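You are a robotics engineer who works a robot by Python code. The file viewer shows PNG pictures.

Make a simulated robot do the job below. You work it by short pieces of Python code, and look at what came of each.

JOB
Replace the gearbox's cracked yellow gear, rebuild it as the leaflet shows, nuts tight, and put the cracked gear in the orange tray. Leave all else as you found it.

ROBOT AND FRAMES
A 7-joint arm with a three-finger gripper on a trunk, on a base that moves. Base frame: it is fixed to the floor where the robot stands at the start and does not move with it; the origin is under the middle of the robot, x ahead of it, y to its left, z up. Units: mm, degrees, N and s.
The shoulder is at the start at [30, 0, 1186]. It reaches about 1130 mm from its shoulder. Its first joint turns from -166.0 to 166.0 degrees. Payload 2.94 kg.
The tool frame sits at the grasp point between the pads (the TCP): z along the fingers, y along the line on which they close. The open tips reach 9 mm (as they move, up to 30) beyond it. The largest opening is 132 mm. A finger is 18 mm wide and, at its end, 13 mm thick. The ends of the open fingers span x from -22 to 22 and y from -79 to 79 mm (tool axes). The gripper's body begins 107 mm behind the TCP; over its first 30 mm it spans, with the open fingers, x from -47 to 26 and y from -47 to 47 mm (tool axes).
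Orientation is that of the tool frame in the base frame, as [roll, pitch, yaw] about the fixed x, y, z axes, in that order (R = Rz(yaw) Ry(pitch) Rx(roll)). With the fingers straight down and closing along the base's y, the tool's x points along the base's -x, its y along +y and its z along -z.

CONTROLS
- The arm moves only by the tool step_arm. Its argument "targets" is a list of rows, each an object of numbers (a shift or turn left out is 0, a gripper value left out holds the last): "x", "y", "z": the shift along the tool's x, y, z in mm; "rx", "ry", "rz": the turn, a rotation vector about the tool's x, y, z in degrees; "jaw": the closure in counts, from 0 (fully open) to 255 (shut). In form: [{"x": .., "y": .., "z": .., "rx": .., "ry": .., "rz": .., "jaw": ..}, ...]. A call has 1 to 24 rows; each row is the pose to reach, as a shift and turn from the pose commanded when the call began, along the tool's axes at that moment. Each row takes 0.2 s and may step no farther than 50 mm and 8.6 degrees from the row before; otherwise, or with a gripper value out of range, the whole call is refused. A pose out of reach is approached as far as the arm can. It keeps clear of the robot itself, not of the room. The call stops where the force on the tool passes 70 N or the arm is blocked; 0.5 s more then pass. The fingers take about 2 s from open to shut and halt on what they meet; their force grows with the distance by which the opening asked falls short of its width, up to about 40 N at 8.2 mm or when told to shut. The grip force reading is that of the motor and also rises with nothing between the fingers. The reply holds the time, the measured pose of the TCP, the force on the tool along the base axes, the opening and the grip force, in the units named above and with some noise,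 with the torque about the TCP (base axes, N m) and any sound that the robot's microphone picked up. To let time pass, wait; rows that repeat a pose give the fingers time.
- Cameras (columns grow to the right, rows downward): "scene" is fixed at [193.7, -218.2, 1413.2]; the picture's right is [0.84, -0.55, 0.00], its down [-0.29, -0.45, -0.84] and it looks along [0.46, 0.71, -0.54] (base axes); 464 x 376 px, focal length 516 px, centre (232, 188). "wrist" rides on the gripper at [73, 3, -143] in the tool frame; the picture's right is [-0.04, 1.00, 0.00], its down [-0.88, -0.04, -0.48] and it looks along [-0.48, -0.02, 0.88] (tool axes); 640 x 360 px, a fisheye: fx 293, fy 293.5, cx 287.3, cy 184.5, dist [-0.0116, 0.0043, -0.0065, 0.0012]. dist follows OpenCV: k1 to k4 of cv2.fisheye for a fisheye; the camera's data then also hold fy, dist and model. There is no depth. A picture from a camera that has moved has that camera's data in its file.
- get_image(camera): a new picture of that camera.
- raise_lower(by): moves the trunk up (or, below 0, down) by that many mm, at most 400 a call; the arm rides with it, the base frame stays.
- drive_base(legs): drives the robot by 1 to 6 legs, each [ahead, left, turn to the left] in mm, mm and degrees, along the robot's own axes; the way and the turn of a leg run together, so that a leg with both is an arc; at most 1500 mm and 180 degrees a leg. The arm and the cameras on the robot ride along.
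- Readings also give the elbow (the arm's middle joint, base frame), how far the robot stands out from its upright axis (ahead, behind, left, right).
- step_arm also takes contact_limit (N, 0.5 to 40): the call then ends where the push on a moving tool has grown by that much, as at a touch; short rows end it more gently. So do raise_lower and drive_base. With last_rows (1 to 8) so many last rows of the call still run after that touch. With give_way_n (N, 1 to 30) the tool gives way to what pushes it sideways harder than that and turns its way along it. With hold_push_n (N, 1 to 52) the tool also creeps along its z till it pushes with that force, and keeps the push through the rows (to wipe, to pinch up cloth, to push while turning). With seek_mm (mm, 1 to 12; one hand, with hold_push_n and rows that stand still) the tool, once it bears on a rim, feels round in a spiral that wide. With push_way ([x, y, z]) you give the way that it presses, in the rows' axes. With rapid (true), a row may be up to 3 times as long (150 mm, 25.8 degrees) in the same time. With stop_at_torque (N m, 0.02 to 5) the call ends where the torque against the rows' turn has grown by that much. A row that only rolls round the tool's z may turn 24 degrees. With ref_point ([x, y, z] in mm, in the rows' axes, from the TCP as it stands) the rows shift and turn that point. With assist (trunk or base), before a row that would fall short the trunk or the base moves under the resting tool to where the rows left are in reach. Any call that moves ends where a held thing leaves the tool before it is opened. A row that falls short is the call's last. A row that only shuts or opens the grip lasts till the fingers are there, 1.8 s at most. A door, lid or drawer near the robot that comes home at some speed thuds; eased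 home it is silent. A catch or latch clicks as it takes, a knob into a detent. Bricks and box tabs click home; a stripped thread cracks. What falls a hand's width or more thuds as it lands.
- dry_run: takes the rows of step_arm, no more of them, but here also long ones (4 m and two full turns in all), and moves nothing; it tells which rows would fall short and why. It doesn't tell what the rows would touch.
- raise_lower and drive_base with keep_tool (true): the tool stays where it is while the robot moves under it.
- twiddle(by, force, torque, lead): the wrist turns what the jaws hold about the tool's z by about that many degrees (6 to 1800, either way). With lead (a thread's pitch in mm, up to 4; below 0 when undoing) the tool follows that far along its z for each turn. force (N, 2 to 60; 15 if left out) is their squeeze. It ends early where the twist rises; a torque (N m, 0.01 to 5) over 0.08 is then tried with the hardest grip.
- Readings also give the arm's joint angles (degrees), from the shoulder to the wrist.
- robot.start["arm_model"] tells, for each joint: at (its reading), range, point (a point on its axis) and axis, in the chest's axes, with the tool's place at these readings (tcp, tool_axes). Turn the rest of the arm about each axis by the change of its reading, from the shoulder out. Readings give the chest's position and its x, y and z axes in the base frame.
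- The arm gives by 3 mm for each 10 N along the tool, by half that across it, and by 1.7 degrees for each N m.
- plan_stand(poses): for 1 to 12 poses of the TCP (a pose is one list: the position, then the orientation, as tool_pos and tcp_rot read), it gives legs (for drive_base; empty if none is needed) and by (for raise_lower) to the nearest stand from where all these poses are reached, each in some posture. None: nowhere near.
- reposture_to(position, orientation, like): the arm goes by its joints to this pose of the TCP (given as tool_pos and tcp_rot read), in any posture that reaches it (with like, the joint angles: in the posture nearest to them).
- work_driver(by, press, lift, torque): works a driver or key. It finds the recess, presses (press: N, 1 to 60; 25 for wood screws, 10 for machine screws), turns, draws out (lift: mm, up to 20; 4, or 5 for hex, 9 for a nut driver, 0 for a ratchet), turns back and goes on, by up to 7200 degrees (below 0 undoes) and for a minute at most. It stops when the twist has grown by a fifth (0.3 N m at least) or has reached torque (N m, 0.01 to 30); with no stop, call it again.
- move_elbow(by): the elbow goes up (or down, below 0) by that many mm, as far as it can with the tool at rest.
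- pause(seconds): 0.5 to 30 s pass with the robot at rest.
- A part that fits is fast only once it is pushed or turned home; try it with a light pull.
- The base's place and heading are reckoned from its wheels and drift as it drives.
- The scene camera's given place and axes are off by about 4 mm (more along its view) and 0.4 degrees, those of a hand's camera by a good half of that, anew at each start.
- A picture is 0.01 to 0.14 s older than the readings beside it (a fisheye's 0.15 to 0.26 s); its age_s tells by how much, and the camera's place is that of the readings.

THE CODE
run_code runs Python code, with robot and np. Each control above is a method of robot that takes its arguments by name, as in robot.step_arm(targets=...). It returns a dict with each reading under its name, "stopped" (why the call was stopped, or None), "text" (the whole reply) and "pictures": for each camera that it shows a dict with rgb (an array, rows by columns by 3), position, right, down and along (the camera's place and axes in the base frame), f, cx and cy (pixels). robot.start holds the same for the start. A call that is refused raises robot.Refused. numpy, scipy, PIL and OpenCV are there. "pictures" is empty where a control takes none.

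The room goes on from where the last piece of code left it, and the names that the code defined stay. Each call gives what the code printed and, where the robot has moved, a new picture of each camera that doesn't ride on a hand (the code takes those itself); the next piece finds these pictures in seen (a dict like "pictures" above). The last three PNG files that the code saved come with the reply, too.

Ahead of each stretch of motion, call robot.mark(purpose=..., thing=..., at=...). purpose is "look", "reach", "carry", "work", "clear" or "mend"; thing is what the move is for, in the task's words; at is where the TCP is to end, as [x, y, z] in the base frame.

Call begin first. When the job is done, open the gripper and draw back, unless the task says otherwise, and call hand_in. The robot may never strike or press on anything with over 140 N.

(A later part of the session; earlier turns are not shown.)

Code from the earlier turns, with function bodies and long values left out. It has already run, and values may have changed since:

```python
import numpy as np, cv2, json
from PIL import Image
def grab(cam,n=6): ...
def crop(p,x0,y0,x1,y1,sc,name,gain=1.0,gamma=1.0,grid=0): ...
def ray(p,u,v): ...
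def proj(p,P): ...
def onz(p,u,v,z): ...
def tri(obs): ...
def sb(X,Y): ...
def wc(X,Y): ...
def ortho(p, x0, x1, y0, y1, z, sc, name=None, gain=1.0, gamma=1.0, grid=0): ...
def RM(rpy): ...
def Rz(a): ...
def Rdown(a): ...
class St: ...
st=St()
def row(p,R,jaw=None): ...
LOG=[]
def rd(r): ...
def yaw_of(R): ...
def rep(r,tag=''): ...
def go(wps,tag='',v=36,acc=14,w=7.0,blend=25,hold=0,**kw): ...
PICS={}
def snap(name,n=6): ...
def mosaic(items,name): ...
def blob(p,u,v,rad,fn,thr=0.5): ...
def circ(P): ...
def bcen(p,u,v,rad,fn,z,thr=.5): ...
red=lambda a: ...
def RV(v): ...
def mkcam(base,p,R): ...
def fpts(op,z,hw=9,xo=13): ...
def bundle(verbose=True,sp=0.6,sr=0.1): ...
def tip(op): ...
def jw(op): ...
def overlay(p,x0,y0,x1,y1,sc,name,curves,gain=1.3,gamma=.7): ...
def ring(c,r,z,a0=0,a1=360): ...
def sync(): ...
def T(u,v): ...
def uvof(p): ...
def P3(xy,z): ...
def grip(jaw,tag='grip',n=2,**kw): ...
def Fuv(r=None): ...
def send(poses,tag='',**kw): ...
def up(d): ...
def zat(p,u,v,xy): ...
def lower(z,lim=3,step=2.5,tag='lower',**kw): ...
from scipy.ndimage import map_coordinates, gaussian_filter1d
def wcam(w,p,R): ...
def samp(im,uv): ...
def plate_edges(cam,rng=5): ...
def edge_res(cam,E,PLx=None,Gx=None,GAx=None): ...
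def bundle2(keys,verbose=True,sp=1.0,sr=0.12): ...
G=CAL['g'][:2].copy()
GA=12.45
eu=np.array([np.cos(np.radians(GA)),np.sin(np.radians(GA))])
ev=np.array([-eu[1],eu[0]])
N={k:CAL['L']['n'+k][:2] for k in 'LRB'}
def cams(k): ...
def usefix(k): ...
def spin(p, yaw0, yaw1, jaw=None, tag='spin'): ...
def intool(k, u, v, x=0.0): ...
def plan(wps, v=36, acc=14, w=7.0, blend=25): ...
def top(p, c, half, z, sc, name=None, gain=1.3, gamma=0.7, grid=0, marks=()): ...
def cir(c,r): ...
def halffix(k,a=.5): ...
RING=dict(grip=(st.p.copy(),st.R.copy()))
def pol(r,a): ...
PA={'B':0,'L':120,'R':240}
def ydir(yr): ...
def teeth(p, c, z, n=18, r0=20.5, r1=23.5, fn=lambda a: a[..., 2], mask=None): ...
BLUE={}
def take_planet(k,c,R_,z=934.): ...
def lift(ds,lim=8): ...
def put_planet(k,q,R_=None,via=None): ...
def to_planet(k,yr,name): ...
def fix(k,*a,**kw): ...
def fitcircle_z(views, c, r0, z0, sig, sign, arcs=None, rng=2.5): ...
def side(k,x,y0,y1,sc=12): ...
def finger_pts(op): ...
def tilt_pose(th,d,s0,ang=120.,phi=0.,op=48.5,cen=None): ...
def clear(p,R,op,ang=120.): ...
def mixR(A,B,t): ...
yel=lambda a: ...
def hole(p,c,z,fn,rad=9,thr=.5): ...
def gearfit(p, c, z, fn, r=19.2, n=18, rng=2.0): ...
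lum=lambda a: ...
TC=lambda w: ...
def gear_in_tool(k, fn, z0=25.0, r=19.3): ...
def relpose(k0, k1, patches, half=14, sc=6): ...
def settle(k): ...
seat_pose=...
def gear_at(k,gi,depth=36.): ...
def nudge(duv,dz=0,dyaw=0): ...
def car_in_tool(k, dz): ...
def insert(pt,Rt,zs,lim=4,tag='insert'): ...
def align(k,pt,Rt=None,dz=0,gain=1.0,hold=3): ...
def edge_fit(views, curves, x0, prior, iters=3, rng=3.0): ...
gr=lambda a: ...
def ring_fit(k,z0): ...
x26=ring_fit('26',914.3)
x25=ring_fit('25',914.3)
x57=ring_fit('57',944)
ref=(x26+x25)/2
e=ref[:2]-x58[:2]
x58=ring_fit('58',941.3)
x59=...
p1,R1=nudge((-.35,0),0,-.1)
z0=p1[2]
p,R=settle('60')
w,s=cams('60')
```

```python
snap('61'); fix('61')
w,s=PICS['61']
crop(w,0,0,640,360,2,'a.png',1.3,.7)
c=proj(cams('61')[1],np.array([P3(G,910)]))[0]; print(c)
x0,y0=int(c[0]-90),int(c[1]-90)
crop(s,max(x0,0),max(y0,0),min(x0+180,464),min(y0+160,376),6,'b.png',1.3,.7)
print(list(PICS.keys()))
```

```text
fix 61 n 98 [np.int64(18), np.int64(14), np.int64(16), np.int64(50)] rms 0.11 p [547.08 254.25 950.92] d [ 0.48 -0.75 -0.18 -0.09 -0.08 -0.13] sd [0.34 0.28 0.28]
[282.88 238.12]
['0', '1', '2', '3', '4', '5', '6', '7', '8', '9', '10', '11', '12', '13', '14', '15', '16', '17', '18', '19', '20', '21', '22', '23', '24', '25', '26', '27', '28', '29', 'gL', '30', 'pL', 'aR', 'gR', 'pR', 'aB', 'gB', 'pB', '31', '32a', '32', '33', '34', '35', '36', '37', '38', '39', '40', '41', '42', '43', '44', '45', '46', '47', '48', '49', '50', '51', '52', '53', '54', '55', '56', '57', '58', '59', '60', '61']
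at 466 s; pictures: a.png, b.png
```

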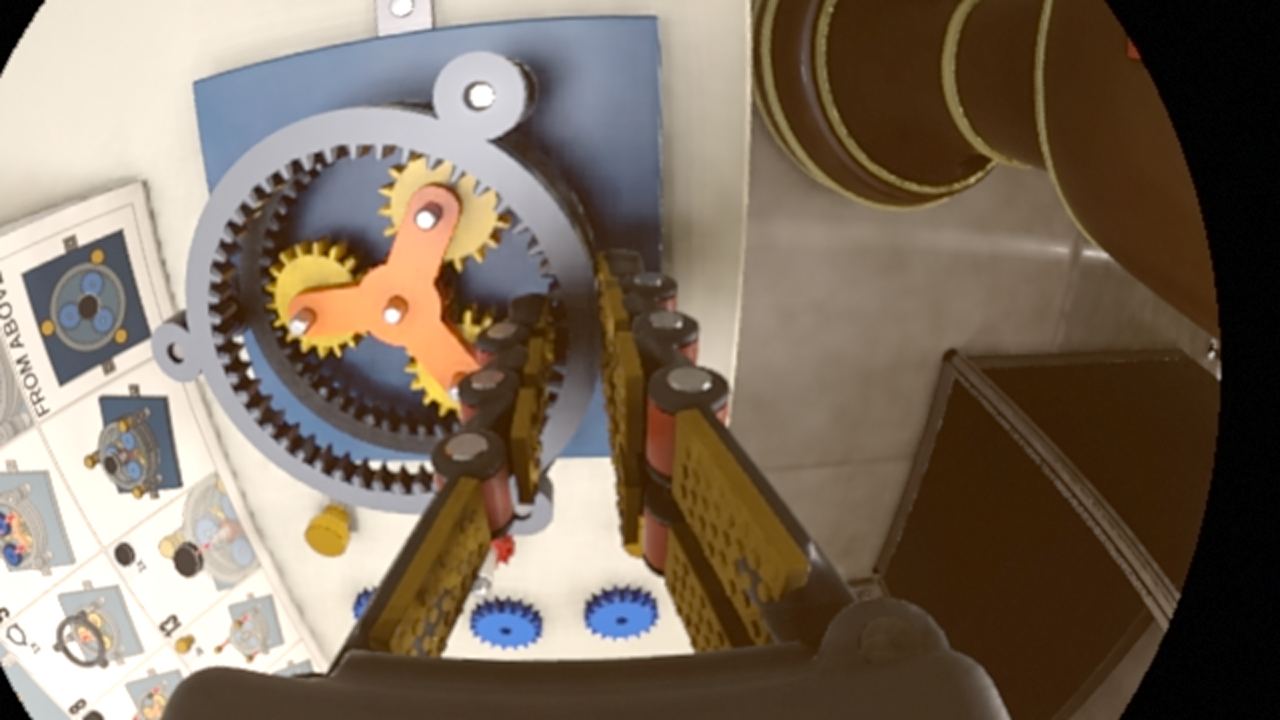

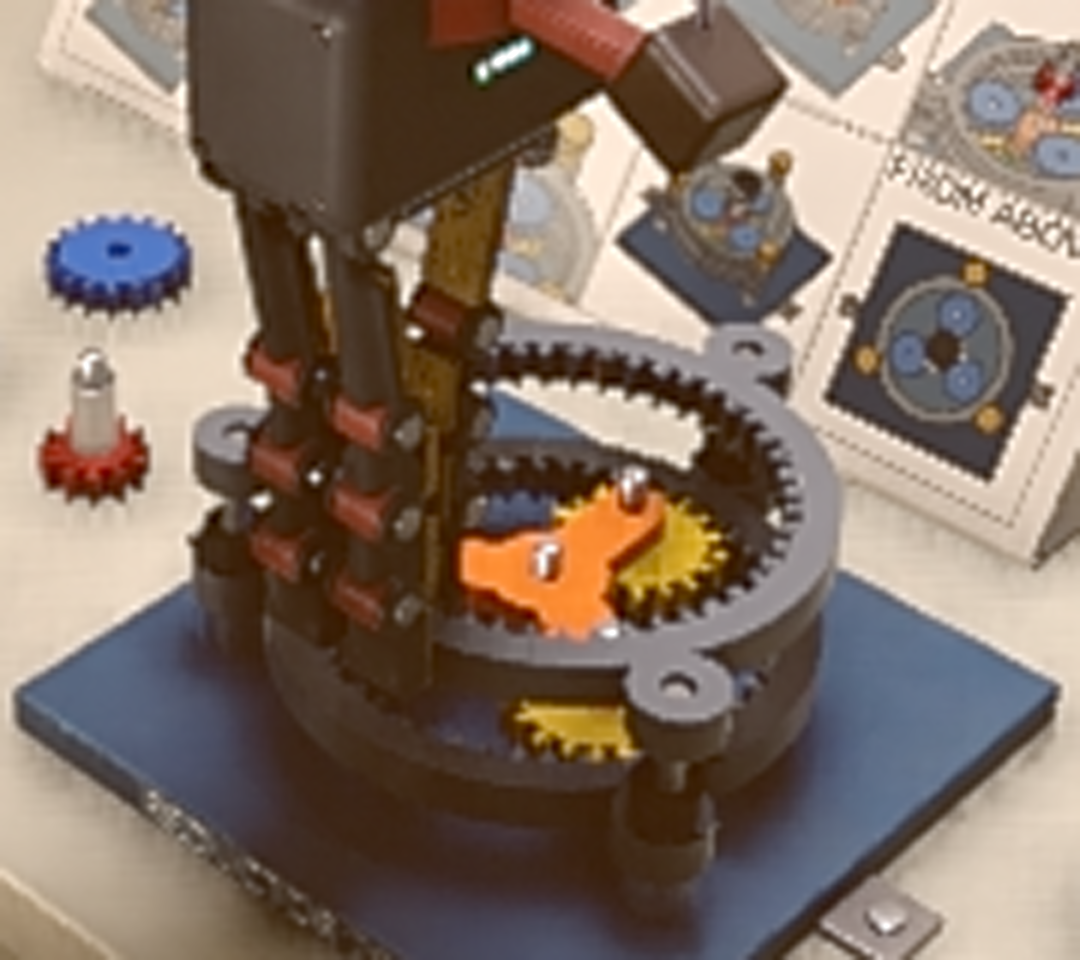

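```python
for r in LOG[-14:]:
    tq=np.array(r['ft_torque']); f=np.array(r.get('mean force',r['ft_force']))
    print(r['t'],r['tool_pos'],r['tcp_rot'],'F',np.round([f[:2]@eu,f[:2]@ev,f[2]],2),'Tq',np.round([tq[:2]@eu,tq[:2]@ev,tq[2]],3),r['stopped'])
ims=[]
for k in ['31','45','52','61']:
    s=cams(k)[1]; row_=[]
    for n in 'RLB':
        c=proj(s,np.array([P3(N[n],912)]))[0]; x0,y0=int(c[0]-16),int(c[1]-22)
        row_.append(crop(PICS[k][1],x0,y0,x0+32,y0+44,7,'t.png',1.4,.6))
    ims.append(np.vstack(row_))
Image.fromarray(np.hstack(ims)).save('a.png')
```

```text
443.9 [600.9, 280.0, 955.2] [-179.9, 0.0, -136.6] F [-0.28  0.27 -0.53] Tq [0.01 0.03 0.03] None
447.0 [602.1, 280.9, 922.2] [-179.9, -0.1, -136.6] F [-1.17  1.18  0.9 ] Tq [0.07 0.05 0.02] None
447.5 [602.1, 280.9, 922.2] [-179.9, -0.1, -136.7] F [-1.44  0.52  1.81] Tq [ 0.02  0.04 -0.01] None
448.9 [602.1, 280.9, 921.8] [-179.9, -0.2, -136.8] F [0.26 0.29 0.01] Tq [ 0.02  0.03 -0.03] None
452.8 [465.8, 616.8, 905.6] [-179.9, 0.1, -77.4] F [-0.    0.07 -0.35] Tq [-0.   -0.01  0.02] None
454.1 [466.7, 617.0, 881.4] [-179.9, 0.1, -77.4] F [ 0.15 -0.24 -0.1 ] Tq [ 0.02 -0.04  0.01] None
455.7 [466.4, 617.3, 881.4] [-180.0, 0.1, -77.4] F [-0.36 -0.05  0.29] Tq [ 0.02 -0.01  0.02] None
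460.1 [547.9, 255.3, 962.0] [179.9, 0.0, -77.5] F [-0.42 -0.11 -2.19] Tq [ 0.01  0.09 -0.01] None
460.8 [548.8, 255.0, 961.7] [179.9, -0.1, -77.5] F [-0.04  0.04 -1.44] Tq [-0.    0.07  0.01] None
461.5 [546.7, 254.8, 961.4] [179.7, 0.1, -77.5] F [-0.31 -0.14 -1.72] Tq [ 0.02  0.19 -0.01] None
463.6 [546.7, 254.9, 951.1] [-180.0, 0.1, -77.4] F [-2.42  0.64 -0.5 ] Tq [-0.08  0.01 -0.01] stopped in row 8: the force on the tool changed by as much as was asked; the commanded pose now lies on the row's line, as far along as the tool got
464.1 [546.7, 254.9, 951.1] [-180.0, 0.1, -77.4] F [-2.06  0.27  0.02] Tq [-0.04  0.04  0.01] None
465.8 [546.7, 255.0, 951.1] [179.9, 0.1, -77.4] F [-1.93  0.53 -0.3 ] Tq [0.13 0.08 0.08] stopped in row 6: the force on the tool changed by as much as was asked; the commanded pose now lies on the row's line, as far along as the tool got
466.3 [546.6, 255.0, 951.1] [-180.0, 0.1, -77.4] F [-1.42  0.18 -0.29] Tq [ 0.    0.06 -0.04] None
at 466 s; pictures: t.png, a.png
```

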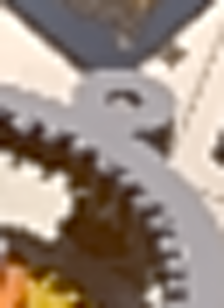

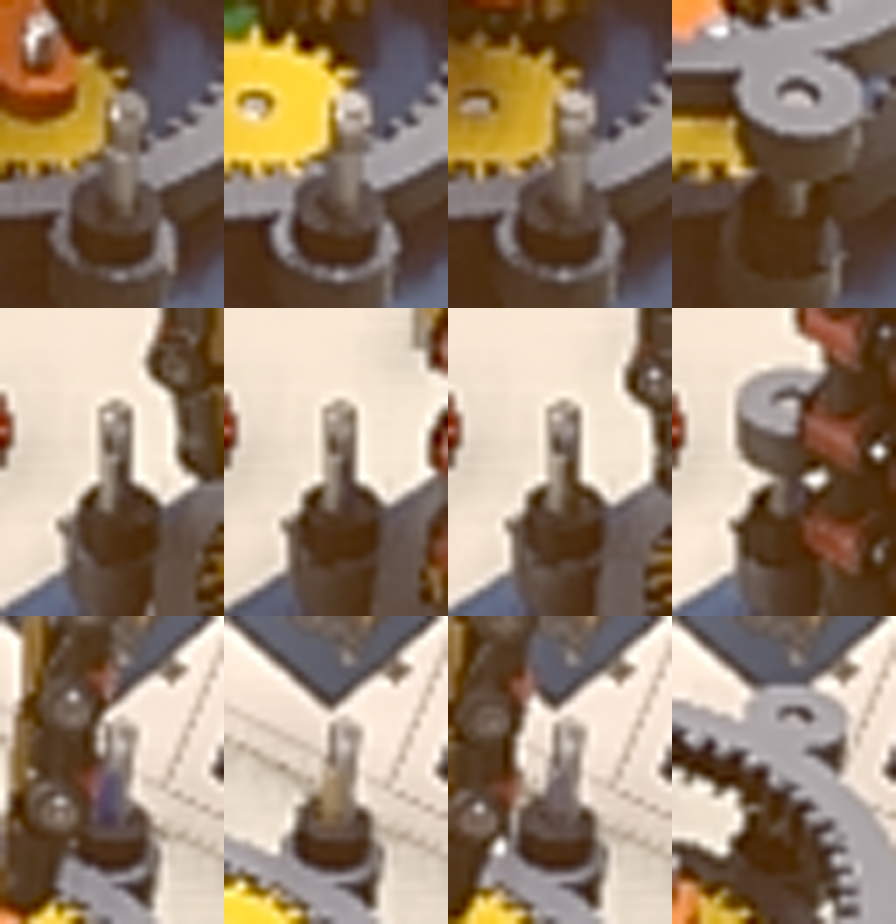

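```python
robot.mark(purpose="carry",thing="upper ring",at=[546.4,254.1,934.5])
p1,R1=nudge((-0.8,0),1.0,-0.05)
send([(p1,R1,None)]*4,'centre')
print(Fuv()); snap('62'); fix('62'); x=ring_fit('62',930.)
```

```text
centre t 467.1 pos [546.5 254.7 950.6] cmd [545.22 254.6  952.1 ] yaw 102.7 rerr [0.23 0.15 0.28] F [0.2, -0.7, -3.2] T [-0.03, 0.18, -0.01] open 14.2 ff 40.0 stop: None
   > mean force: [0.03, -0.11, -2.05]
   > joints allow a turn about the tool's z of: [240.0, -90.0]
[ 0.01 -0.11 -2.05]
fix 62 n 94 [np.int64(17), np.int64(13), np.int64(14), np.int64(50)] rms 0.09 p [545.65 254.23 951.39] d [-0.85 -0.47  0.79 -0.08 -0.15 -0.21] sd [0.38 0.29 0.31]
62 x [ -1.41   0.81 929.97  -0.4    0.13   0.22] sd [0.14 0.09 0.16 0.11 0.12 0.08] [157, 44] 0.32
   hole bottoms off [array([ -1.44,   1.03, 917.27]), array([ -1.71,   0.56, 917.06]), array([ -1.16,   0.56, 918.07])]
at 467 s; pictures: scene
```

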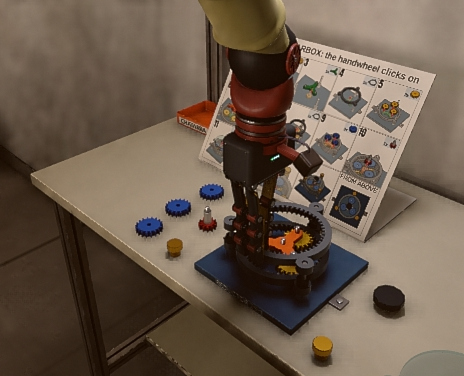

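```python
p1,R1=nudge((0.3,0),0,0)
r=insert(p1,R1,[950.5,949,947,944,941,938,936,934.5,933.3],lim=5)
print(Fuv()); settle('63'); print(Fuv()); x=ring_fit('63',PICS['63'][0]['fp'][2]-21.3)
```

```text
insert t 469.3 pos [546.9 254.2 934.4] cmd [545.52 254.66 933.3 ] yaw 102.5 rerr [ 0.32 -0.24  0.08] F [-1.2, 0.4, 2.5] T [-0.02, 0.11, -0.05] open 14.2 ff 39.6 stop: None
   > joints allow a turn about the tool's z of: [240.0, -90.0]
[-1.09  0.65  2.5 ]
fix 63 n 84 [np.int64(23), np.int64(13), np.int64(12), np.int64(36)] rms 0.10 p [546.07 254.53 934.57] d [-1.13  0.23  0.17 -0.08 -0.02 -0.06] sd [0.28 0.26 0.27]
[-1.27  0.24  2.05]
63 x [ -0.67   0.85 913.38  -0.25   0.02   0.06] sd [0.12 0.1  0.15 0.1  0.11 0.07] [152, 48] 0.34
   hole bottoms off [array([ -0.68,   0.88, 900.85]), array([ -0.75,   0.75, 900.57]), array([ -0.6 ,   0.75, 901.21])]
at 470 s; pictures: scene
```

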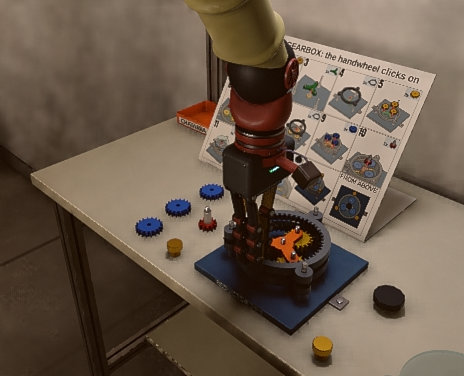

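```python
print({n:{k:(np.round(v[0],1),round(yaw_of(v[1])-GA,1)) if isinstance(v,tuple) else v for k,v in BLUE[n].items()} for n in BLUE})
w,s=cams('63')
top(w,(0,0),100,912,5,'a.png',grid=20,marks=[np.array([pol(37.5,a)+pol(3.7,b) for b in range(0,361,20)]) for a in (0,120,240)])
```

```text
{'L': {'grip': (array([585.2, 297.6, 933. ]), np.float64(110.1)), 'put': (array([476.4, 480.5, 880.8]), np.float64(110.4))}, 'R': {'grip': (array([599.8, 232.8, 934.4]), np.float64(69.7)), 'put': (array([550.4, 505.5, 880.8]), np.float64(69.8))}, 'B': {'grip': (array([646.3, 277.7, 935. ]), np.float64(10.2)), 'put': (array([629.7, 516.2, 882.4]), np.float64(10.3))}}
at 470 s; pictures: a.png
```

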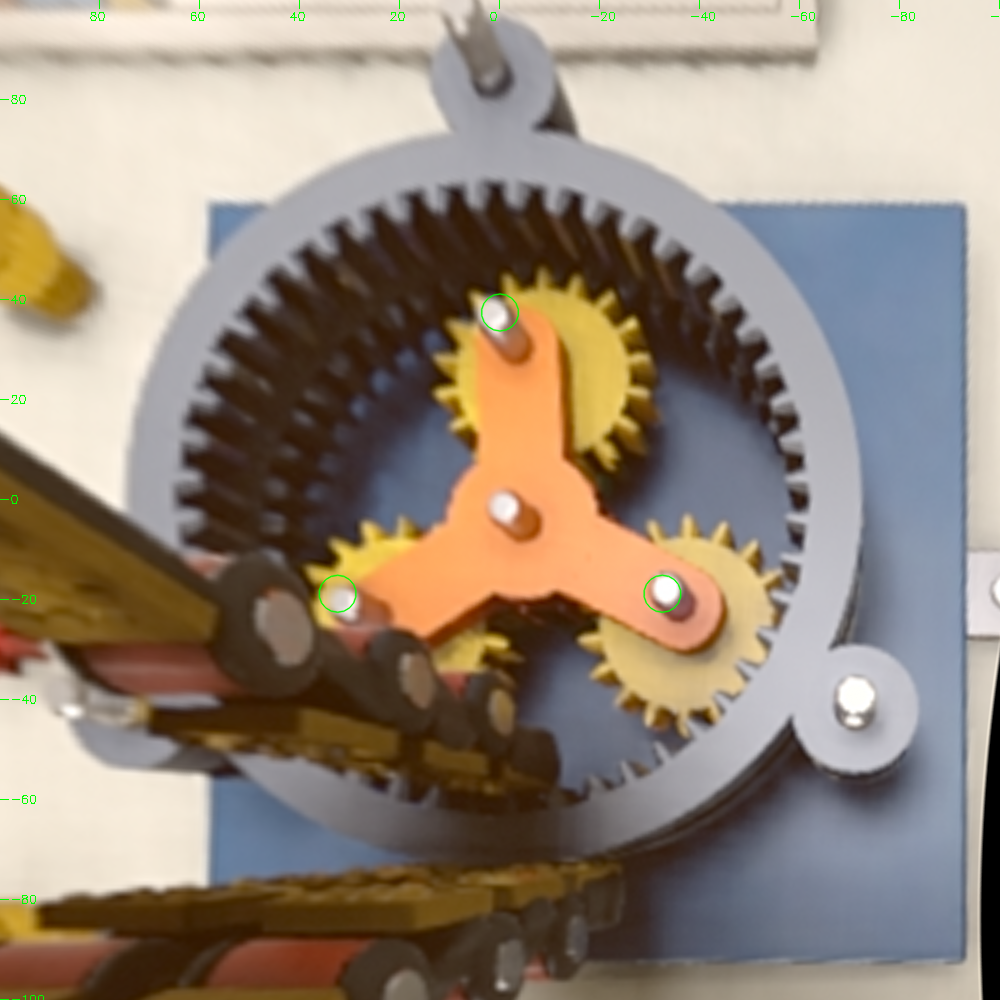

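```python
blu=lambda a:a[...,2]-a[...,0]
ims=[]
for n,c in (('L',(-85,235)),('R',(-8,243)),('B',(72,238))):
    w=PICS['p'+n][0]; cam=wcam(w,w['tp'],w['tR'])
    f=gearfit(cam,c,860,blu); print(n,'tp',w['tp'],uvof(w['tp']),round(yaw_of(w['tR'])-GA,1),w['open'],'fit',f)
    BLUE[n]['c']=f[0]; BLUE[n]['ph']=f[2]
    ims.append(top(cam,c,35,860,5,None,marks=[np.array([f[0]+pol(f[1],b) for b in range(0,361,10)]),np.array([f[0],f[0]+pol(26,f[2])])]))
Image.fromarray(np.hstack(ims)).save('a.png')
for k in ['55','56','57','58']:
    w=PICS[k][0]; print(k,w['tp'],round(yaw_of(w['tR'])-GA,1),w['open'])
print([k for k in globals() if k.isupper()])
print(RING if 'RING' in globals() else None)
for r in LOG:
    if 370<r['t']<425: print(r['t'],r['tool_pos'],r['tcp_rot'],r['opening'],r['finger_force'],r['stopped'] and 'stop')
```

```text
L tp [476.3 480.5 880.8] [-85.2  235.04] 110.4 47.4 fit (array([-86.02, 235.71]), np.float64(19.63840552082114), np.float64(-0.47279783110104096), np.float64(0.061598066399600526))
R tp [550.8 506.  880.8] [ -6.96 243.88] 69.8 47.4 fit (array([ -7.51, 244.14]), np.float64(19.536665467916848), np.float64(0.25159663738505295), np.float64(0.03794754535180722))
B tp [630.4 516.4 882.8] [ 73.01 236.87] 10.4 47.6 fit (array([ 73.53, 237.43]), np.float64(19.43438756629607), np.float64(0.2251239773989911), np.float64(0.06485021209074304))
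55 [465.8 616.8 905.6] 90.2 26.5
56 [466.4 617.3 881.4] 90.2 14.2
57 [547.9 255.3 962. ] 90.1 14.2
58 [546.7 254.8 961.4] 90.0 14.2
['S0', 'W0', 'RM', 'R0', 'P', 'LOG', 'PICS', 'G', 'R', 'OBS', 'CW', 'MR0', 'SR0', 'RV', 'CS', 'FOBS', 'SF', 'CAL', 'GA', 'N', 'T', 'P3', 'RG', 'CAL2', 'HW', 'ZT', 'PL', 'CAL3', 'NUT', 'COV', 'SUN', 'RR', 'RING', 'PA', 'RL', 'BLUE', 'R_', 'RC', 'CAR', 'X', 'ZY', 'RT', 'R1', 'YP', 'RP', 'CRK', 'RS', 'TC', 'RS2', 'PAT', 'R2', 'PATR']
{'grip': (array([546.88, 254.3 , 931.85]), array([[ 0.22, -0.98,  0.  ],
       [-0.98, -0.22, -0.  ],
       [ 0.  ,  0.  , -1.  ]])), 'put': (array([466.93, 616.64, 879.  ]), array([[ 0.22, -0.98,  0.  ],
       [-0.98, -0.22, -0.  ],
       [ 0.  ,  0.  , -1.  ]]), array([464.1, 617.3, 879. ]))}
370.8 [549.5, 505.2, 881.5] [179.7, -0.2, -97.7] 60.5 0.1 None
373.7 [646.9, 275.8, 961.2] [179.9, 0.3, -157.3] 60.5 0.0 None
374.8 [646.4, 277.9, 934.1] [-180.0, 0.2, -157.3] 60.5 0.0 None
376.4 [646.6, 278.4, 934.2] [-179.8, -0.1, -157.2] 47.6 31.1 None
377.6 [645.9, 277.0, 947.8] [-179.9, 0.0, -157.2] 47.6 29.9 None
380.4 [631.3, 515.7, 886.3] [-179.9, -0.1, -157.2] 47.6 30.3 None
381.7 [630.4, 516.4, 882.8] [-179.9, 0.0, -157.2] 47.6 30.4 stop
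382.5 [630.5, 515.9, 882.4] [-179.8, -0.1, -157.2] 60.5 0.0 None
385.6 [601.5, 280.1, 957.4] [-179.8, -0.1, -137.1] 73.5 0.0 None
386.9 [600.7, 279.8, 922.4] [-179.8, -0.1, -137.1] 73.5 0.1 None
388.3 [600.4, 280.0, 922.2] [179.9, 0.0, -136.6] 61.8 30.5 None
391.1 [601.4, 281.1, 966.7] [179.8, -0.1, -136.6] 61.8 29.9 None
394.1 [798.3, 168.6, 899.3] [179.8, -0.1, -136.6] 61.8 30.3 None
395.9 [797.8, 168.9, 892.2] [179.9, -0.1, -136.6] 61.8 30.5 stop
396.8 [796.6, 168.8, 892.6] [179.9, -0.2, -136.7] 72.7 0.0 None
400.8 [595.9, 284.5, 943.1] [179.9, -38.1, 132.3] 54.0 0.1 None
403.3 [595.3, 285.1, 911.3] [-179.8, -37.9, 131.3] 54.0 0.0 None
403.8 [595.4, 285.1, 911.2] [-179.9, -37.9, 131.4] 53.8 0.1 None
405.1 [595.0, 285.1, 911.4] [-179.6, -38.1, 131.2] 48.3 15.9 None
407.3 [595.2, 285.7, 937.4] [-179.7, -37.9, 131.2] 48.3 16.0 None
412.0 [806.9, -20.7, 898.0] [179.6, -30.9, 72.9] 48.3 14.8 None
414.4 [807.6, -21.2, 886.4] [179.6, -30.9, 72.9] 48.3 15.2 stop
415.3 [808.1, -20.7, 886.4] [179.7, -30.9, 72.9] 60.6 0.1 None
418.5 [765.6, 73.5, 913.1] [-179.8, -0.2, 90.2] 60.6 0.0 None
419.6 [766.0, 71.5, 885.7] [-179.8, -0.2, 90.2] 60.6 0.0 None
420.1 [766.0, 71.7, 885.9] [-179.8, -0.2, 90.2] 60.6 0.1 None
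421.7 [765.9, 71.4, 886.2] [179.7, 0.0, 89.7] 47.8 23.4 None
at 470 s; pictures: a.png
```

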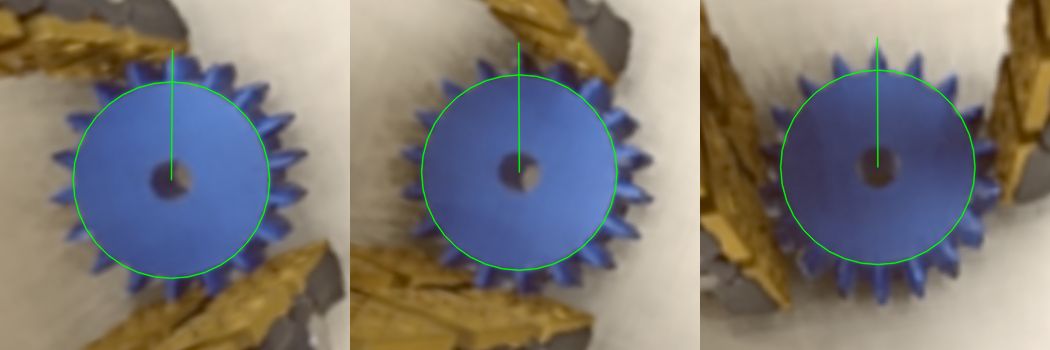

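```python
for r in LOG:
    if 421<r['t']<440: print(r['t'],r['tool_pos'],r['tcp_rot'],r['opening'],r['finger_force'],r['ft_force'],r['stopped'] and 'stop')
for k in ['50','51','52','53','54']:
    w=PICS[k][0]; print(k,w['tp'],w.get('fp'),round(yaw_of(w['tR'])-GA,1),w['open'])
ims=[]
for k in ['54','58','63']:
    w=cams(k)[0]
    ims.append(top(w,(0,0),52,901,6,None,grid=10,marks=[np.array([pol(37.5,a+1)+pol(8.7,b) for b in range(0,361,20)]) for a in (0,120,240)]+[np.array([pol(15.5,b) for b in range(0,361,10)])]))
Image.fromarray(np.hstack(ims)).save('a.png')
```

```text
421.7 [765.9, 71.4, 886.2] [179.7, 0.0, 89.7] 47.8 23.4 [-0.4, -0.7, 2.7] None
425.6 [584.3, 292.8, 931.0] [179.9, -0.1, 121.8] 47.8 23.1 [0.3, -0.2, -1.0] None
426.5 [584.1, 295.1, 926.5] [-180.0, -0.1, 121.1] 47.8 23.3 [-0.5, 0.0, 0.3] None
428.4 [585.1, 294.8, 922.9] [-179.9, -0.2, 121.2] 47.8 23.3 [0.1, 0.3, -0.4] stop
428.9 [585.3, 294.9, 922.9] [-180.0, -0.1, 121.1] 47.8 22.9 [-1.3, 0.5, 1.0] None
430.1 [586.1, 295.3, 923.4] [-179.9, -0.1, 121.1] 56.3 0.1 [-0.8, 0.0, 0.4] None
434.7 [797.0, 168.8, 920.1] [180.0, 0.2, -136.8] 73.7 0.1 [-0.6, -0.2, 0.3] None
436.0 [796.2, 169.8, 892.0] [180.0, 0.2, -136.9] 73.7 0.0 [0.0, 0.3, -0.6] None
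437.5 [796.2, 169.7, 892.3] [179.9, 0.0, -136.8] 62.2 30.7 [0.2, 0.5, -0.3] None
50 [601.1 281.5 956.7] [598.93 280.64 957.55] 30.9 62.2
51 [601.3 280.6 954.4] [600.81 279.53 954.7 ] 31.0 62.2
52 [600.9 280.  955.2] [600.27 280.28 954.94] 31.0 62.2
53 [602.1 280.9 922.2] [600.54 280.86 922.52] 30.9 62.2
54 [602.1 280.9 921.8] [599.9  280.85 922.16] 30.7 72.2
at 470 s; pictures: a.png
```

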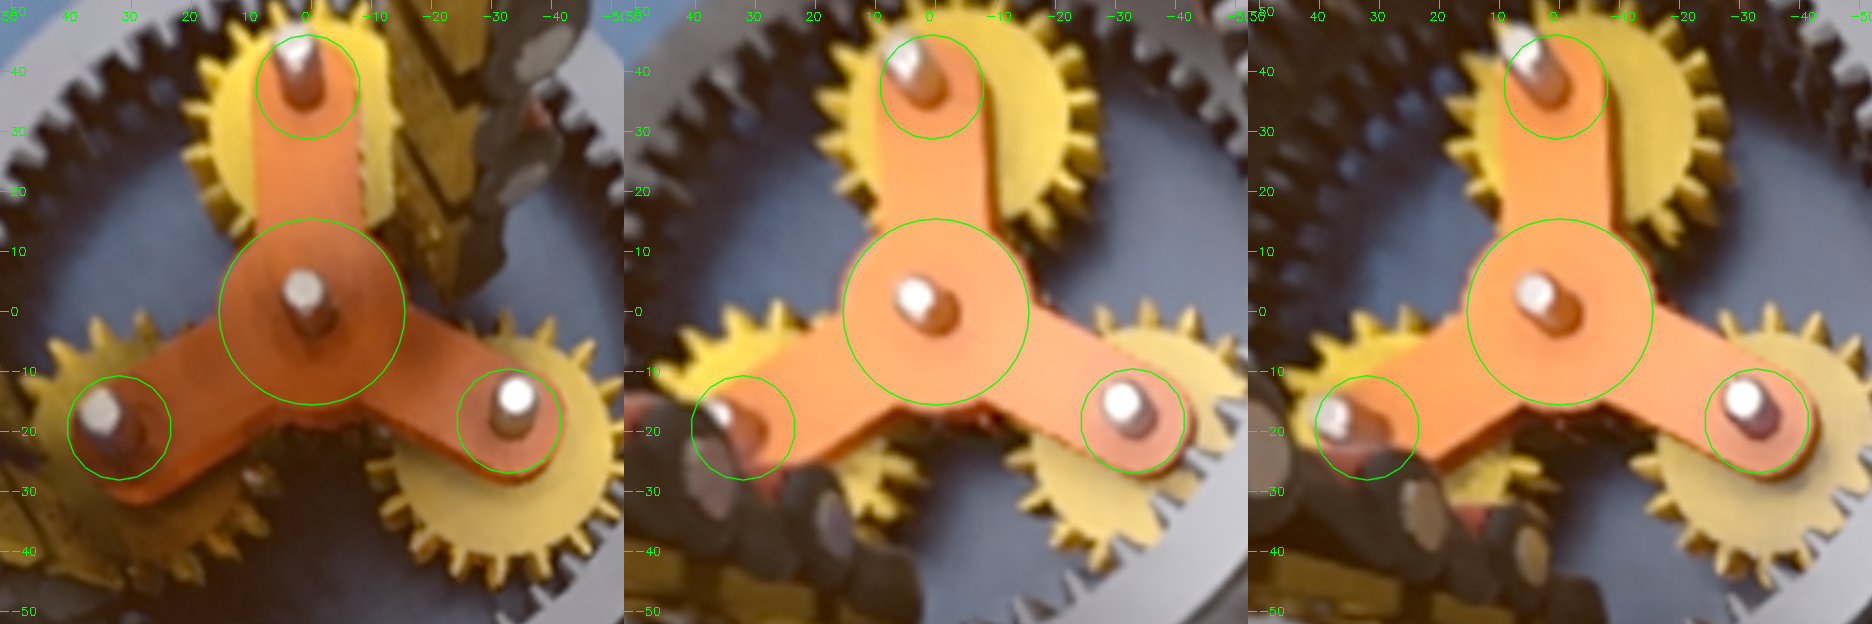

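```python
def pintop(k,c,z):
    w=cams(k)[0]; sc=12; h=7; a=top(w,c,h,z,sc,None,1,1).astype(float)[...,2]
    m=(a>0.5*(np.percentile(a,98)+np.median(a))).astype(np.uint8); n,l,stt,cen=cv2.connectedComponentsWithStats(m)
    j=1+np.argmin([np.hypot(*(cen[i]-h*sc))+(1e3 if stt[i,4]<800 else 0) for i in range(1,n)])
    dt=cv2.distanceTransform((l==j).astype(np.uint8),cv2.DIST_L2,5); ys,xs=np.where(dt>dt.max()*.85)
    q=np.array([c[0]+h-(ys.mean()+.5)/sc,c[1]+h-(xs.mean()+.5)/sc]); return q,dt.max()/sc,(w,*proj(w,P3(T(*q),z))[0])
for n,c,z in [(n,pol(37.5,PA[n]+1),911.5) for n in 'BLR']+[('C',np.zeros(2),910.)]:
    ob=[]
    for k in ['53','54','57','58','61','62','63']:
        if n=='L' and k in('57','58','61','62'): continue
        try:
            q,r_,o=pintop(k,c,z); ob.append(o); print(n,k,q,round(r_,1))
        except Exception as e: print(n,k,'fail')
    X,res=tri(ob); print('  ->',n,uvof(X),round(X[2],1))
def ringphase(k,a0,span=30,z=913.6):
    w=cams(k)[0]; an=np.arange(a0-span,a0+span,.25); rs=np.linspace(59.5,62,5)
    Q=np.array([[pol(r,a) for r in rs] for a in an]).reshape(-1,2); XY=G+Q[:,:1]*eu+Q[:,1:]*ev
    v=samp(np.asarray(w['rgb'],float),proj(w,np.c_[XY,np.full(len(XY),z)]))[...,2].reshape(-1,5).mean(1)
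    v=-(v-gaussian_filter1d(v,20))*np.hanning(len(v)); zc=(v*np.exp(1j*48*np.radians(an))).sum(); return round(np.degrees(np.angle(zc))/48,2),round(abs(zc)/len(v),1)
for a in (0,45,80,240,300): print(a,ringphase('63',a,20),ringphase('63',a,20,913),ringphase('63',a,20,914.3))
```

```text
B 53 [37.53  1.41] 2.5
B 54 [37.23  1.4 ] 2.6
B 57 [36.86  1.56] 2.6
B 58 [37.17  1.38] 2.5
B 61 [37.33  1.4 ] 2.6
B 62 [36.98  1.53] 2.5
B 63 [37.3   1.62] 2.6
  -> B [36.75  1.23] 912.2
L 53 [-19.9  31.5] 2.8
L 54 [-20.29  31.58] 2.7
L 63 [-20.3   31.51] 2.6
  -> L [-20.21  31.47] 911.6
R 53 [-17.17 -33.34] 2.4
R 54 [-17.69 -33.33] 2.5
R 57 [-17.84 -33.13] 2.4
R 58 [-17.6  -33.17] 2.5
R 61 [-17.46 -33.28] 2.5
R 62 [-17.66 -33.15] 2.5
R 63 [-17.65 -33.17] 2.4
  -> R [-17.77 -33.31] 912.1
C 53 [-0.11 -0.01] 2.7
C 54 [-0.46  0.13] 2.7
C 57 [-0.68  0.08] 2.4
C 58 [-0.44  0.03] 2.4
C 61 [-0.37 -0.03] 2.5
C 62 [-0.64  0.09] 2.4
C 63 [-0.55  0.11] 2.5
  -> C [-0.59 -0.05] 910.3
0 (np.float64(0.31), np.float64(10.1)) (np.float64(0.52), np.float64(10.9)) (np.float64(0.06), np.float64(8.6))
45 (np.float64(0.33), np.float64(11.0)) (np.float64(0.35), np.float64(11.0)) (np.float64(0.33), np.float64(10.0))
80 (np.float64(0.29), np.float64(10.3)) (np.float64(0.15), np.float64(10.0)) (np.float64(0.47), np.float64(9.8))
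240 (np.float64(-0.22), np.float64(5.5)) (np.float64(-0.15), np.float64(5.5)) (np.float64(-0.31), np.float64(5.5))
300 (np.float64(-0.18), np.float64(9.5)) (np.float64(0.15), np.float64(9.9)) (np.float64(-0.56), np.float64(9.0))
at 470 s; pictures: none, as the robot has not moved
```

```python
PIN={'B':np.array([37.15,1.4]),'L':np.array([-20.2,31.5]),'R':np.array([-17.65,-33.25])}
PH={'B':-2.8,'L':-3.7,'R':-3.9}
def pickpose(n,yr0,z=885.5):
    yr=yr0+((BLUE[n]['ph']-90-yr0+10)%20-10); R=Rdown(GA+yr)
    return P3(T(*BLUE[n]['c'])-0.75*R[:2,1],z),R,yr
robot.mark(purpose="clear",thing="upper ring",at=[546,254.5,968])
send([(st.p,st.R,jw(27))],'open')
st.p=st.p.copy()
pg,Rg,yr=pickpose('L',110); print(pg,yr)
robot.mark(purpose="reach",thing="blue gear",at=[float(x) for x in pg])
go([(P3(st.p,975),st.R,None),(P3(T(-80,130),968),mixR(st.R,Rg,.6),jw(60)),(P3(pg,915),Rg,None),(P3(pg,897),Rg,None)],'toL',blend=22,hold=3)
snap('64'); w=PICS['64'][0]; cam=wcam(w,w['tp'],w['tR'])
f=gearfit(cam,BLUE['L']['c'],860,blu); print(f, uvof(st.mp),uvof(st.p),uvof(pg))
crop(w,0,0,640,360,2,'a.png',1.3,.7)
```

```text
open t 471.0 pos [547.4 254.4 934.6] cmd [545.52 254.66 933.3 ] yaw 102.5 rerr [ 0.2  -0.16  0.08] F [-1.0, -0.6, -0.2] T [-0.03, -0.01, -0.02] open 26.9 ff 0.1 stop: None
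   > mean force: [-0.17, -0.25, -0.26]
   > joints allow a turn about the tool's z of: [240.0, -90.0]
[475.99 481.38 885.5 ] 109.52720216889895
toL t 474.1 pos [477.6 481.4 897. ] cmd [475.99 481.38 897.  ] yaw 122.0 rerr [0.53 0.1  0.02] F [0.0, 0.4, -0.7] T [0.01, 0.02, -0.01] open 59.8 ff 0.0 stop: None
   > mean force: [0.0, 0.32, -0.1]
   > joints allow a turn about the tool's z of: [240.0, -90.0]
(array([-84.25, 234.67]), np.float64(19.48902656677568), np.float64(-0.7626493318107382), np.float64(0.09170866908061015)) [-83.74 235.64] [-85.31 235.96] [-85.31 235.96]
at 474 s; pictures: scene, a.png
```

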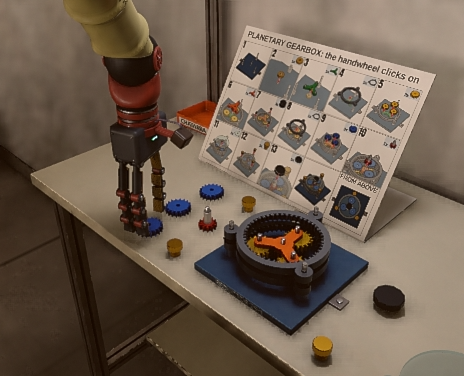

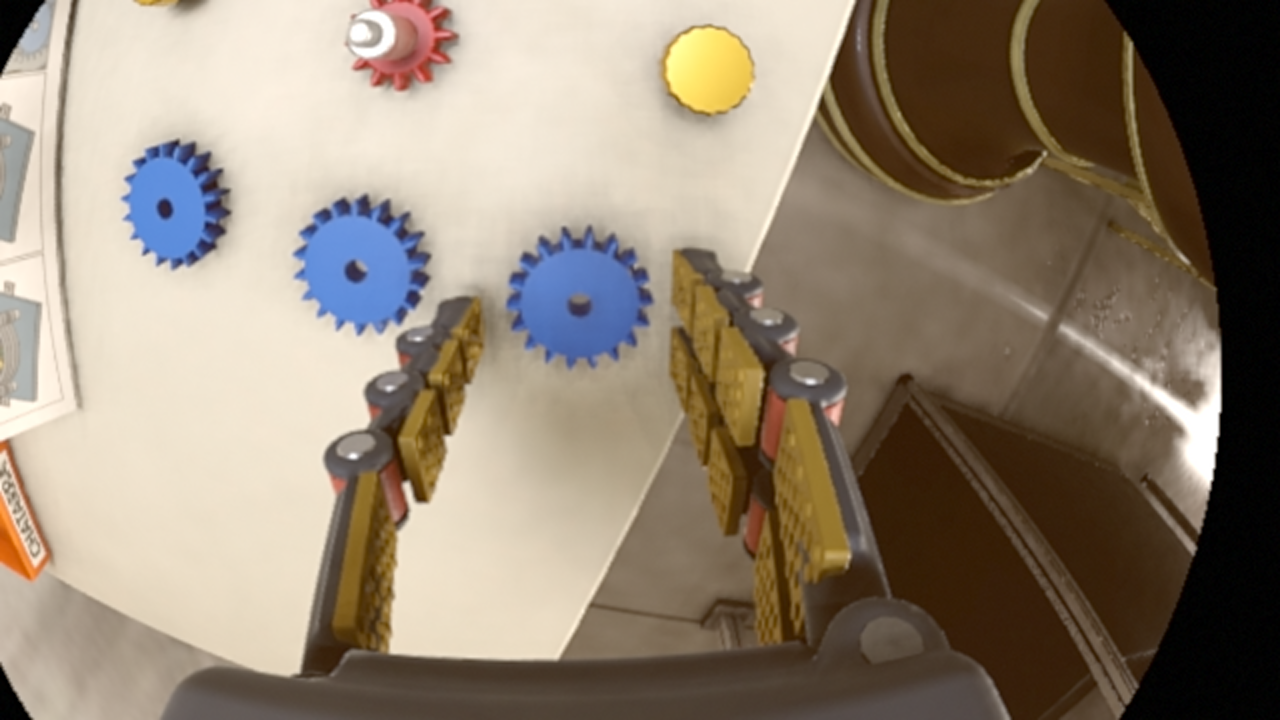

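```python
def takegear(n,k,f,z=885.5):
    w=PICS[k][0]; e=T(*f[0])-0.75*st.R[:2,1]-w['tp'][:2]
    p=P3(st.p[:2]+e,z)
    send([(P3(p,(z+st.p[2])/2-1),st.R,None),(p,st.R,None),(p,st.R,None)],'down')
    grip(jw(41.5)); snap(k+'g'); gi=gear_in_tool(k+'g',blu,25.5); print('gi',gi,'depth~',(143+25.5)*19.6/gi[1]-143); return gi
gi=takegear('L','64',f)
```

```text
down t 474.9 pos [478.2 481.2 885.7] cmd [476.34 480.73 885.5 ] yaw 122.0 rerr [0.48 0.18 0.02] F [0.8, -0.1, 0.3] T [0.0, 0.0, -0.01] open 59.8 ff 0.0 stop: None
   > joints allow a turn about the tool's z of: [240.0, -90.0]
grip t 476.3 pos [477.8 481.3 885.9] cmd [476.34 480.73 885.5 ] yaw 122.0 rerr [0.39 0.13 0.02] F [0.8, 0.3, 0.3] T [-0.04, -0.03, -0.01] open 47.6 ff 22.8 stop: None
   > mean force: [-0.27, 0.07, 0.27]
   > joints allow a turn about the tool's z of: [240.0, -90.0]
gi (array([0.33, 0.47]), np.float64(19.496541884656086), np.float64(9.844249708180548), np.float64(0.09112317778765977)) depth~ 26.394142794070035
at 476 s; pictures: scene
```

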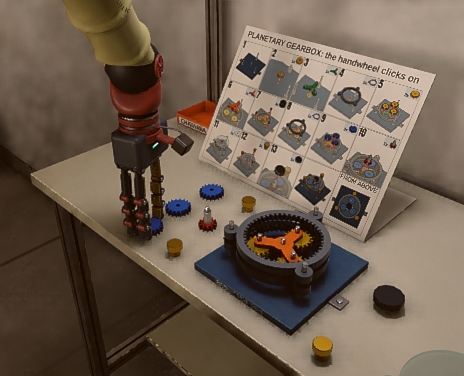

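```python
for k in PICS:
    w=PICS[k][0]
    if abs(w['open']-47.8)<.15 and abs(yaw_of(w['tR'])-121.3)<1: print(k,gear_in_tool(k,yel,25.5),w.get('fp'))
gi=gear_in_tool('64g',blu,26.)
pt,Rt,yr=seat_pose(PIN['L'],PH['L'],gi,108,953.5); print(pt,yr,gi)
robot.mark(purpose="carry",thing="blue gear",at=[float(pt[0]),float(pt[1]),945.3])
go([(up(40),st.R,None),(P3(T(-62,160),978),Rt,None),(P3(pt,980),Rt,None),(P3(pt,956),Rt,None)],'carryL',blend=20,hold=3)
snap('65'); fix('65'); gi=gear_in_tool('65',blu,26.); print(gi,gear_at('65',gi),PIN['L'],PH['L'])
crop(PICS['65'][0],140,30,440,300,4,'a.png',1.3,.7)
```

```text
[584.04 296.1  953.5 ] 106.4464007967784 (array([0.11, 0.5 ]), np.float64(19.57764019208689), np.float64(9.853599203221599), np.float64(0.09944458664860711))
carryL t 479.2 pos [584.9 294.6 954.9] cmd [584.04 296.1  956.  ] yaw 119.0 rerr [ 0.18 -0.13  0.1 ] F [-0.4, 0.3, -0.4] T [0.0, 0.0, 0.01] open 47.6 ff 23.2 stop: None
   > mean force: [-0.03, 0.21, 0.09]
   > joints allow a turn about the tool's z of: [260.0, -80.0]
fix 65 n 92 [np.int64(36), np.int64(34), np.int64(19), np.int64(3)] rms 0.10 p [584.89 294.76 956.21] d [-0.01  0.16  1.31 -0.02 -0.02 -0.12] sd [0.31 0.39 0.2 ]
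(array([0.16, 0.48]), np.float64(19.593725969266533), np.float64(-9.808972021071888), np.float64(0.07381139894275535)) (array([-19.51,  30.04]), np.float64(-3.3790810463231225)) [-20.2  31.5] -3.7
at 479 s; pictures: scene, a.png
```

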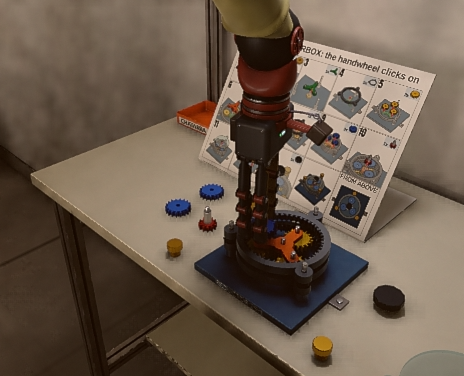

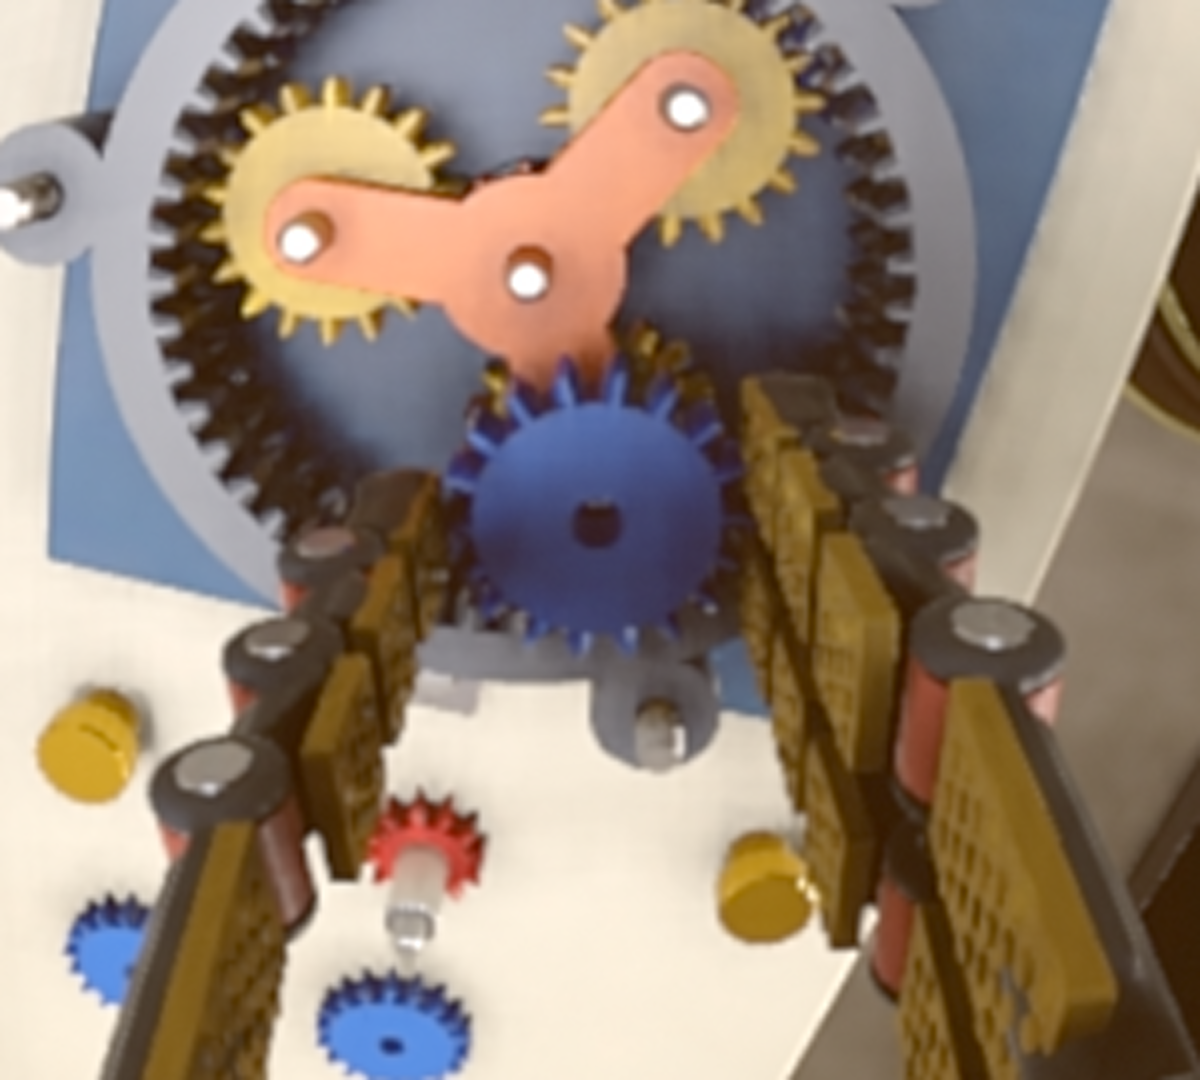

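```python
for n,z in (('B',911.8),('R',911.8)): print(n,pintop('65',PIN[n],z)[0],PIN[n])
print('C',pintop('65',np.zeros(2),910.2)[0])
c,ph=gear_at('65',gi); p1,R1=nudge(PIN['L']-c,-3.5,PH['L']-ph)
send([(p1,R1,None)]*4,'align'); snap('66'); fix('66'); gi=gear_in_tool('66',blu,26.); print(gi,gear_at('66',gi),PIN['L'],PH['L'])
for n,z in (('B',911.8),('R',911.8)): print(n,pintop('66',PIN[n],z)[0],PIN[n])
```

```text
B [37.2   1.25] [37.15  1.4 ]
R [-17.55 -33.54] [-17.65 -33.25]
C [-0.28 -0.14]
align t 480.1 pos [583.2 297.6 951.8] cmd [583.05 297.38 952.5 ] yaw 118.6 rerr [ 0.05 -0.09  0.02] F [0.4, 0.0, -0.6] T [0.0, 0.0, 0.0] open 47.6 ff 22.8 stop: None
   > mean force: [-0.16, 0.13, -0.15]
   > joints allow a turn about the tool's z of: [260.0, -80.0]
fix 66 n 87 [np.int64(36), np.int64(32), np.int64(19), np.int64(0)] rms 0.07 p [583.97 296.56 952.93] d [ 0.77 -1.04  1.13 -0.01  0.01 -0.09] sd [0.31 0.47 0.24]
(array([0.15, 0.52]), np.float64(19.59197072991712), np.float64(-9.946668000643617), np.float64(0.10577083190754166)) (array([-20.13,  31.94]), np.float64(-3.886641543508034)) [-20.2  31.5] -3.7
B [37.15  1.12] [37.15  1.4 ]
R [-17.56 -33.8 ] [-17.65 -33.25]
at 480 s; pictures: scene
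```

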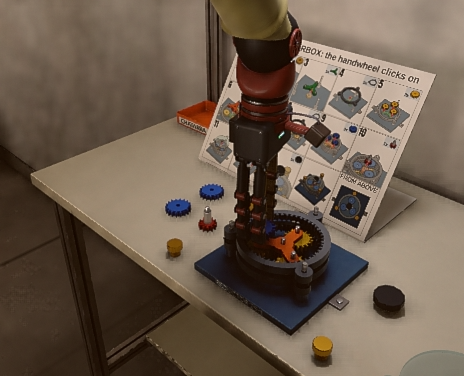

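```python
p1,R1=nudge((0.05,-0.6))
insert(p1,R1,[951.5,950,948.5,947,945.5,944,943],lim=3.5)
settle('67'); print(Fuv()); gi=gear_in_tool('67',blu,26.); print(gi,gear_at('67',gi))
crop(PICS['67'][0],140,30,440,300,4,'a.png',1.3,.7)
```

```text
insert t 482.2 pos [584.5 296.8 943.9] cmd [583.23 296.8  943.9 ] yaw 118.6 rerr [0.09 0.05 0.02] F [-2.2, 0.2, -0.1] T [0.04, 0.02, 0.03] open 47.6 ff 23.1 stop: stopped in row 7: the force on the tool changed by as much as was asked; the commanded pose now lies on the row's line, as far along as the tool got
   > joints allow a turn about the tool's z of: [260.0, -80.0]
   > stopped in row 7: the force on the tool changed by as much as was asked; the commanded pose now lies on the row's line, as far along as the tool got
fix 67 n 84 [np.int64(36), np.int64(31), np.int64(17), np.int64(0)] rms 0.09 p [584.99 296.32 946.24] d [ 0.49 -0.48  2.34 -0.03 -0.   -0.14] sd [0.29 0.48 0.24]
[-0.63  0.96  0.35]
(array([0.11, 0.48]), np.float64(19.63396578605391), np.float64(-9.996373312500214), np.float64(0.06252377940758613)) (array([-19.22,  31.56]), np.float64(-3.988640715096224))
at 483 s; pictures: scene, a.png
```

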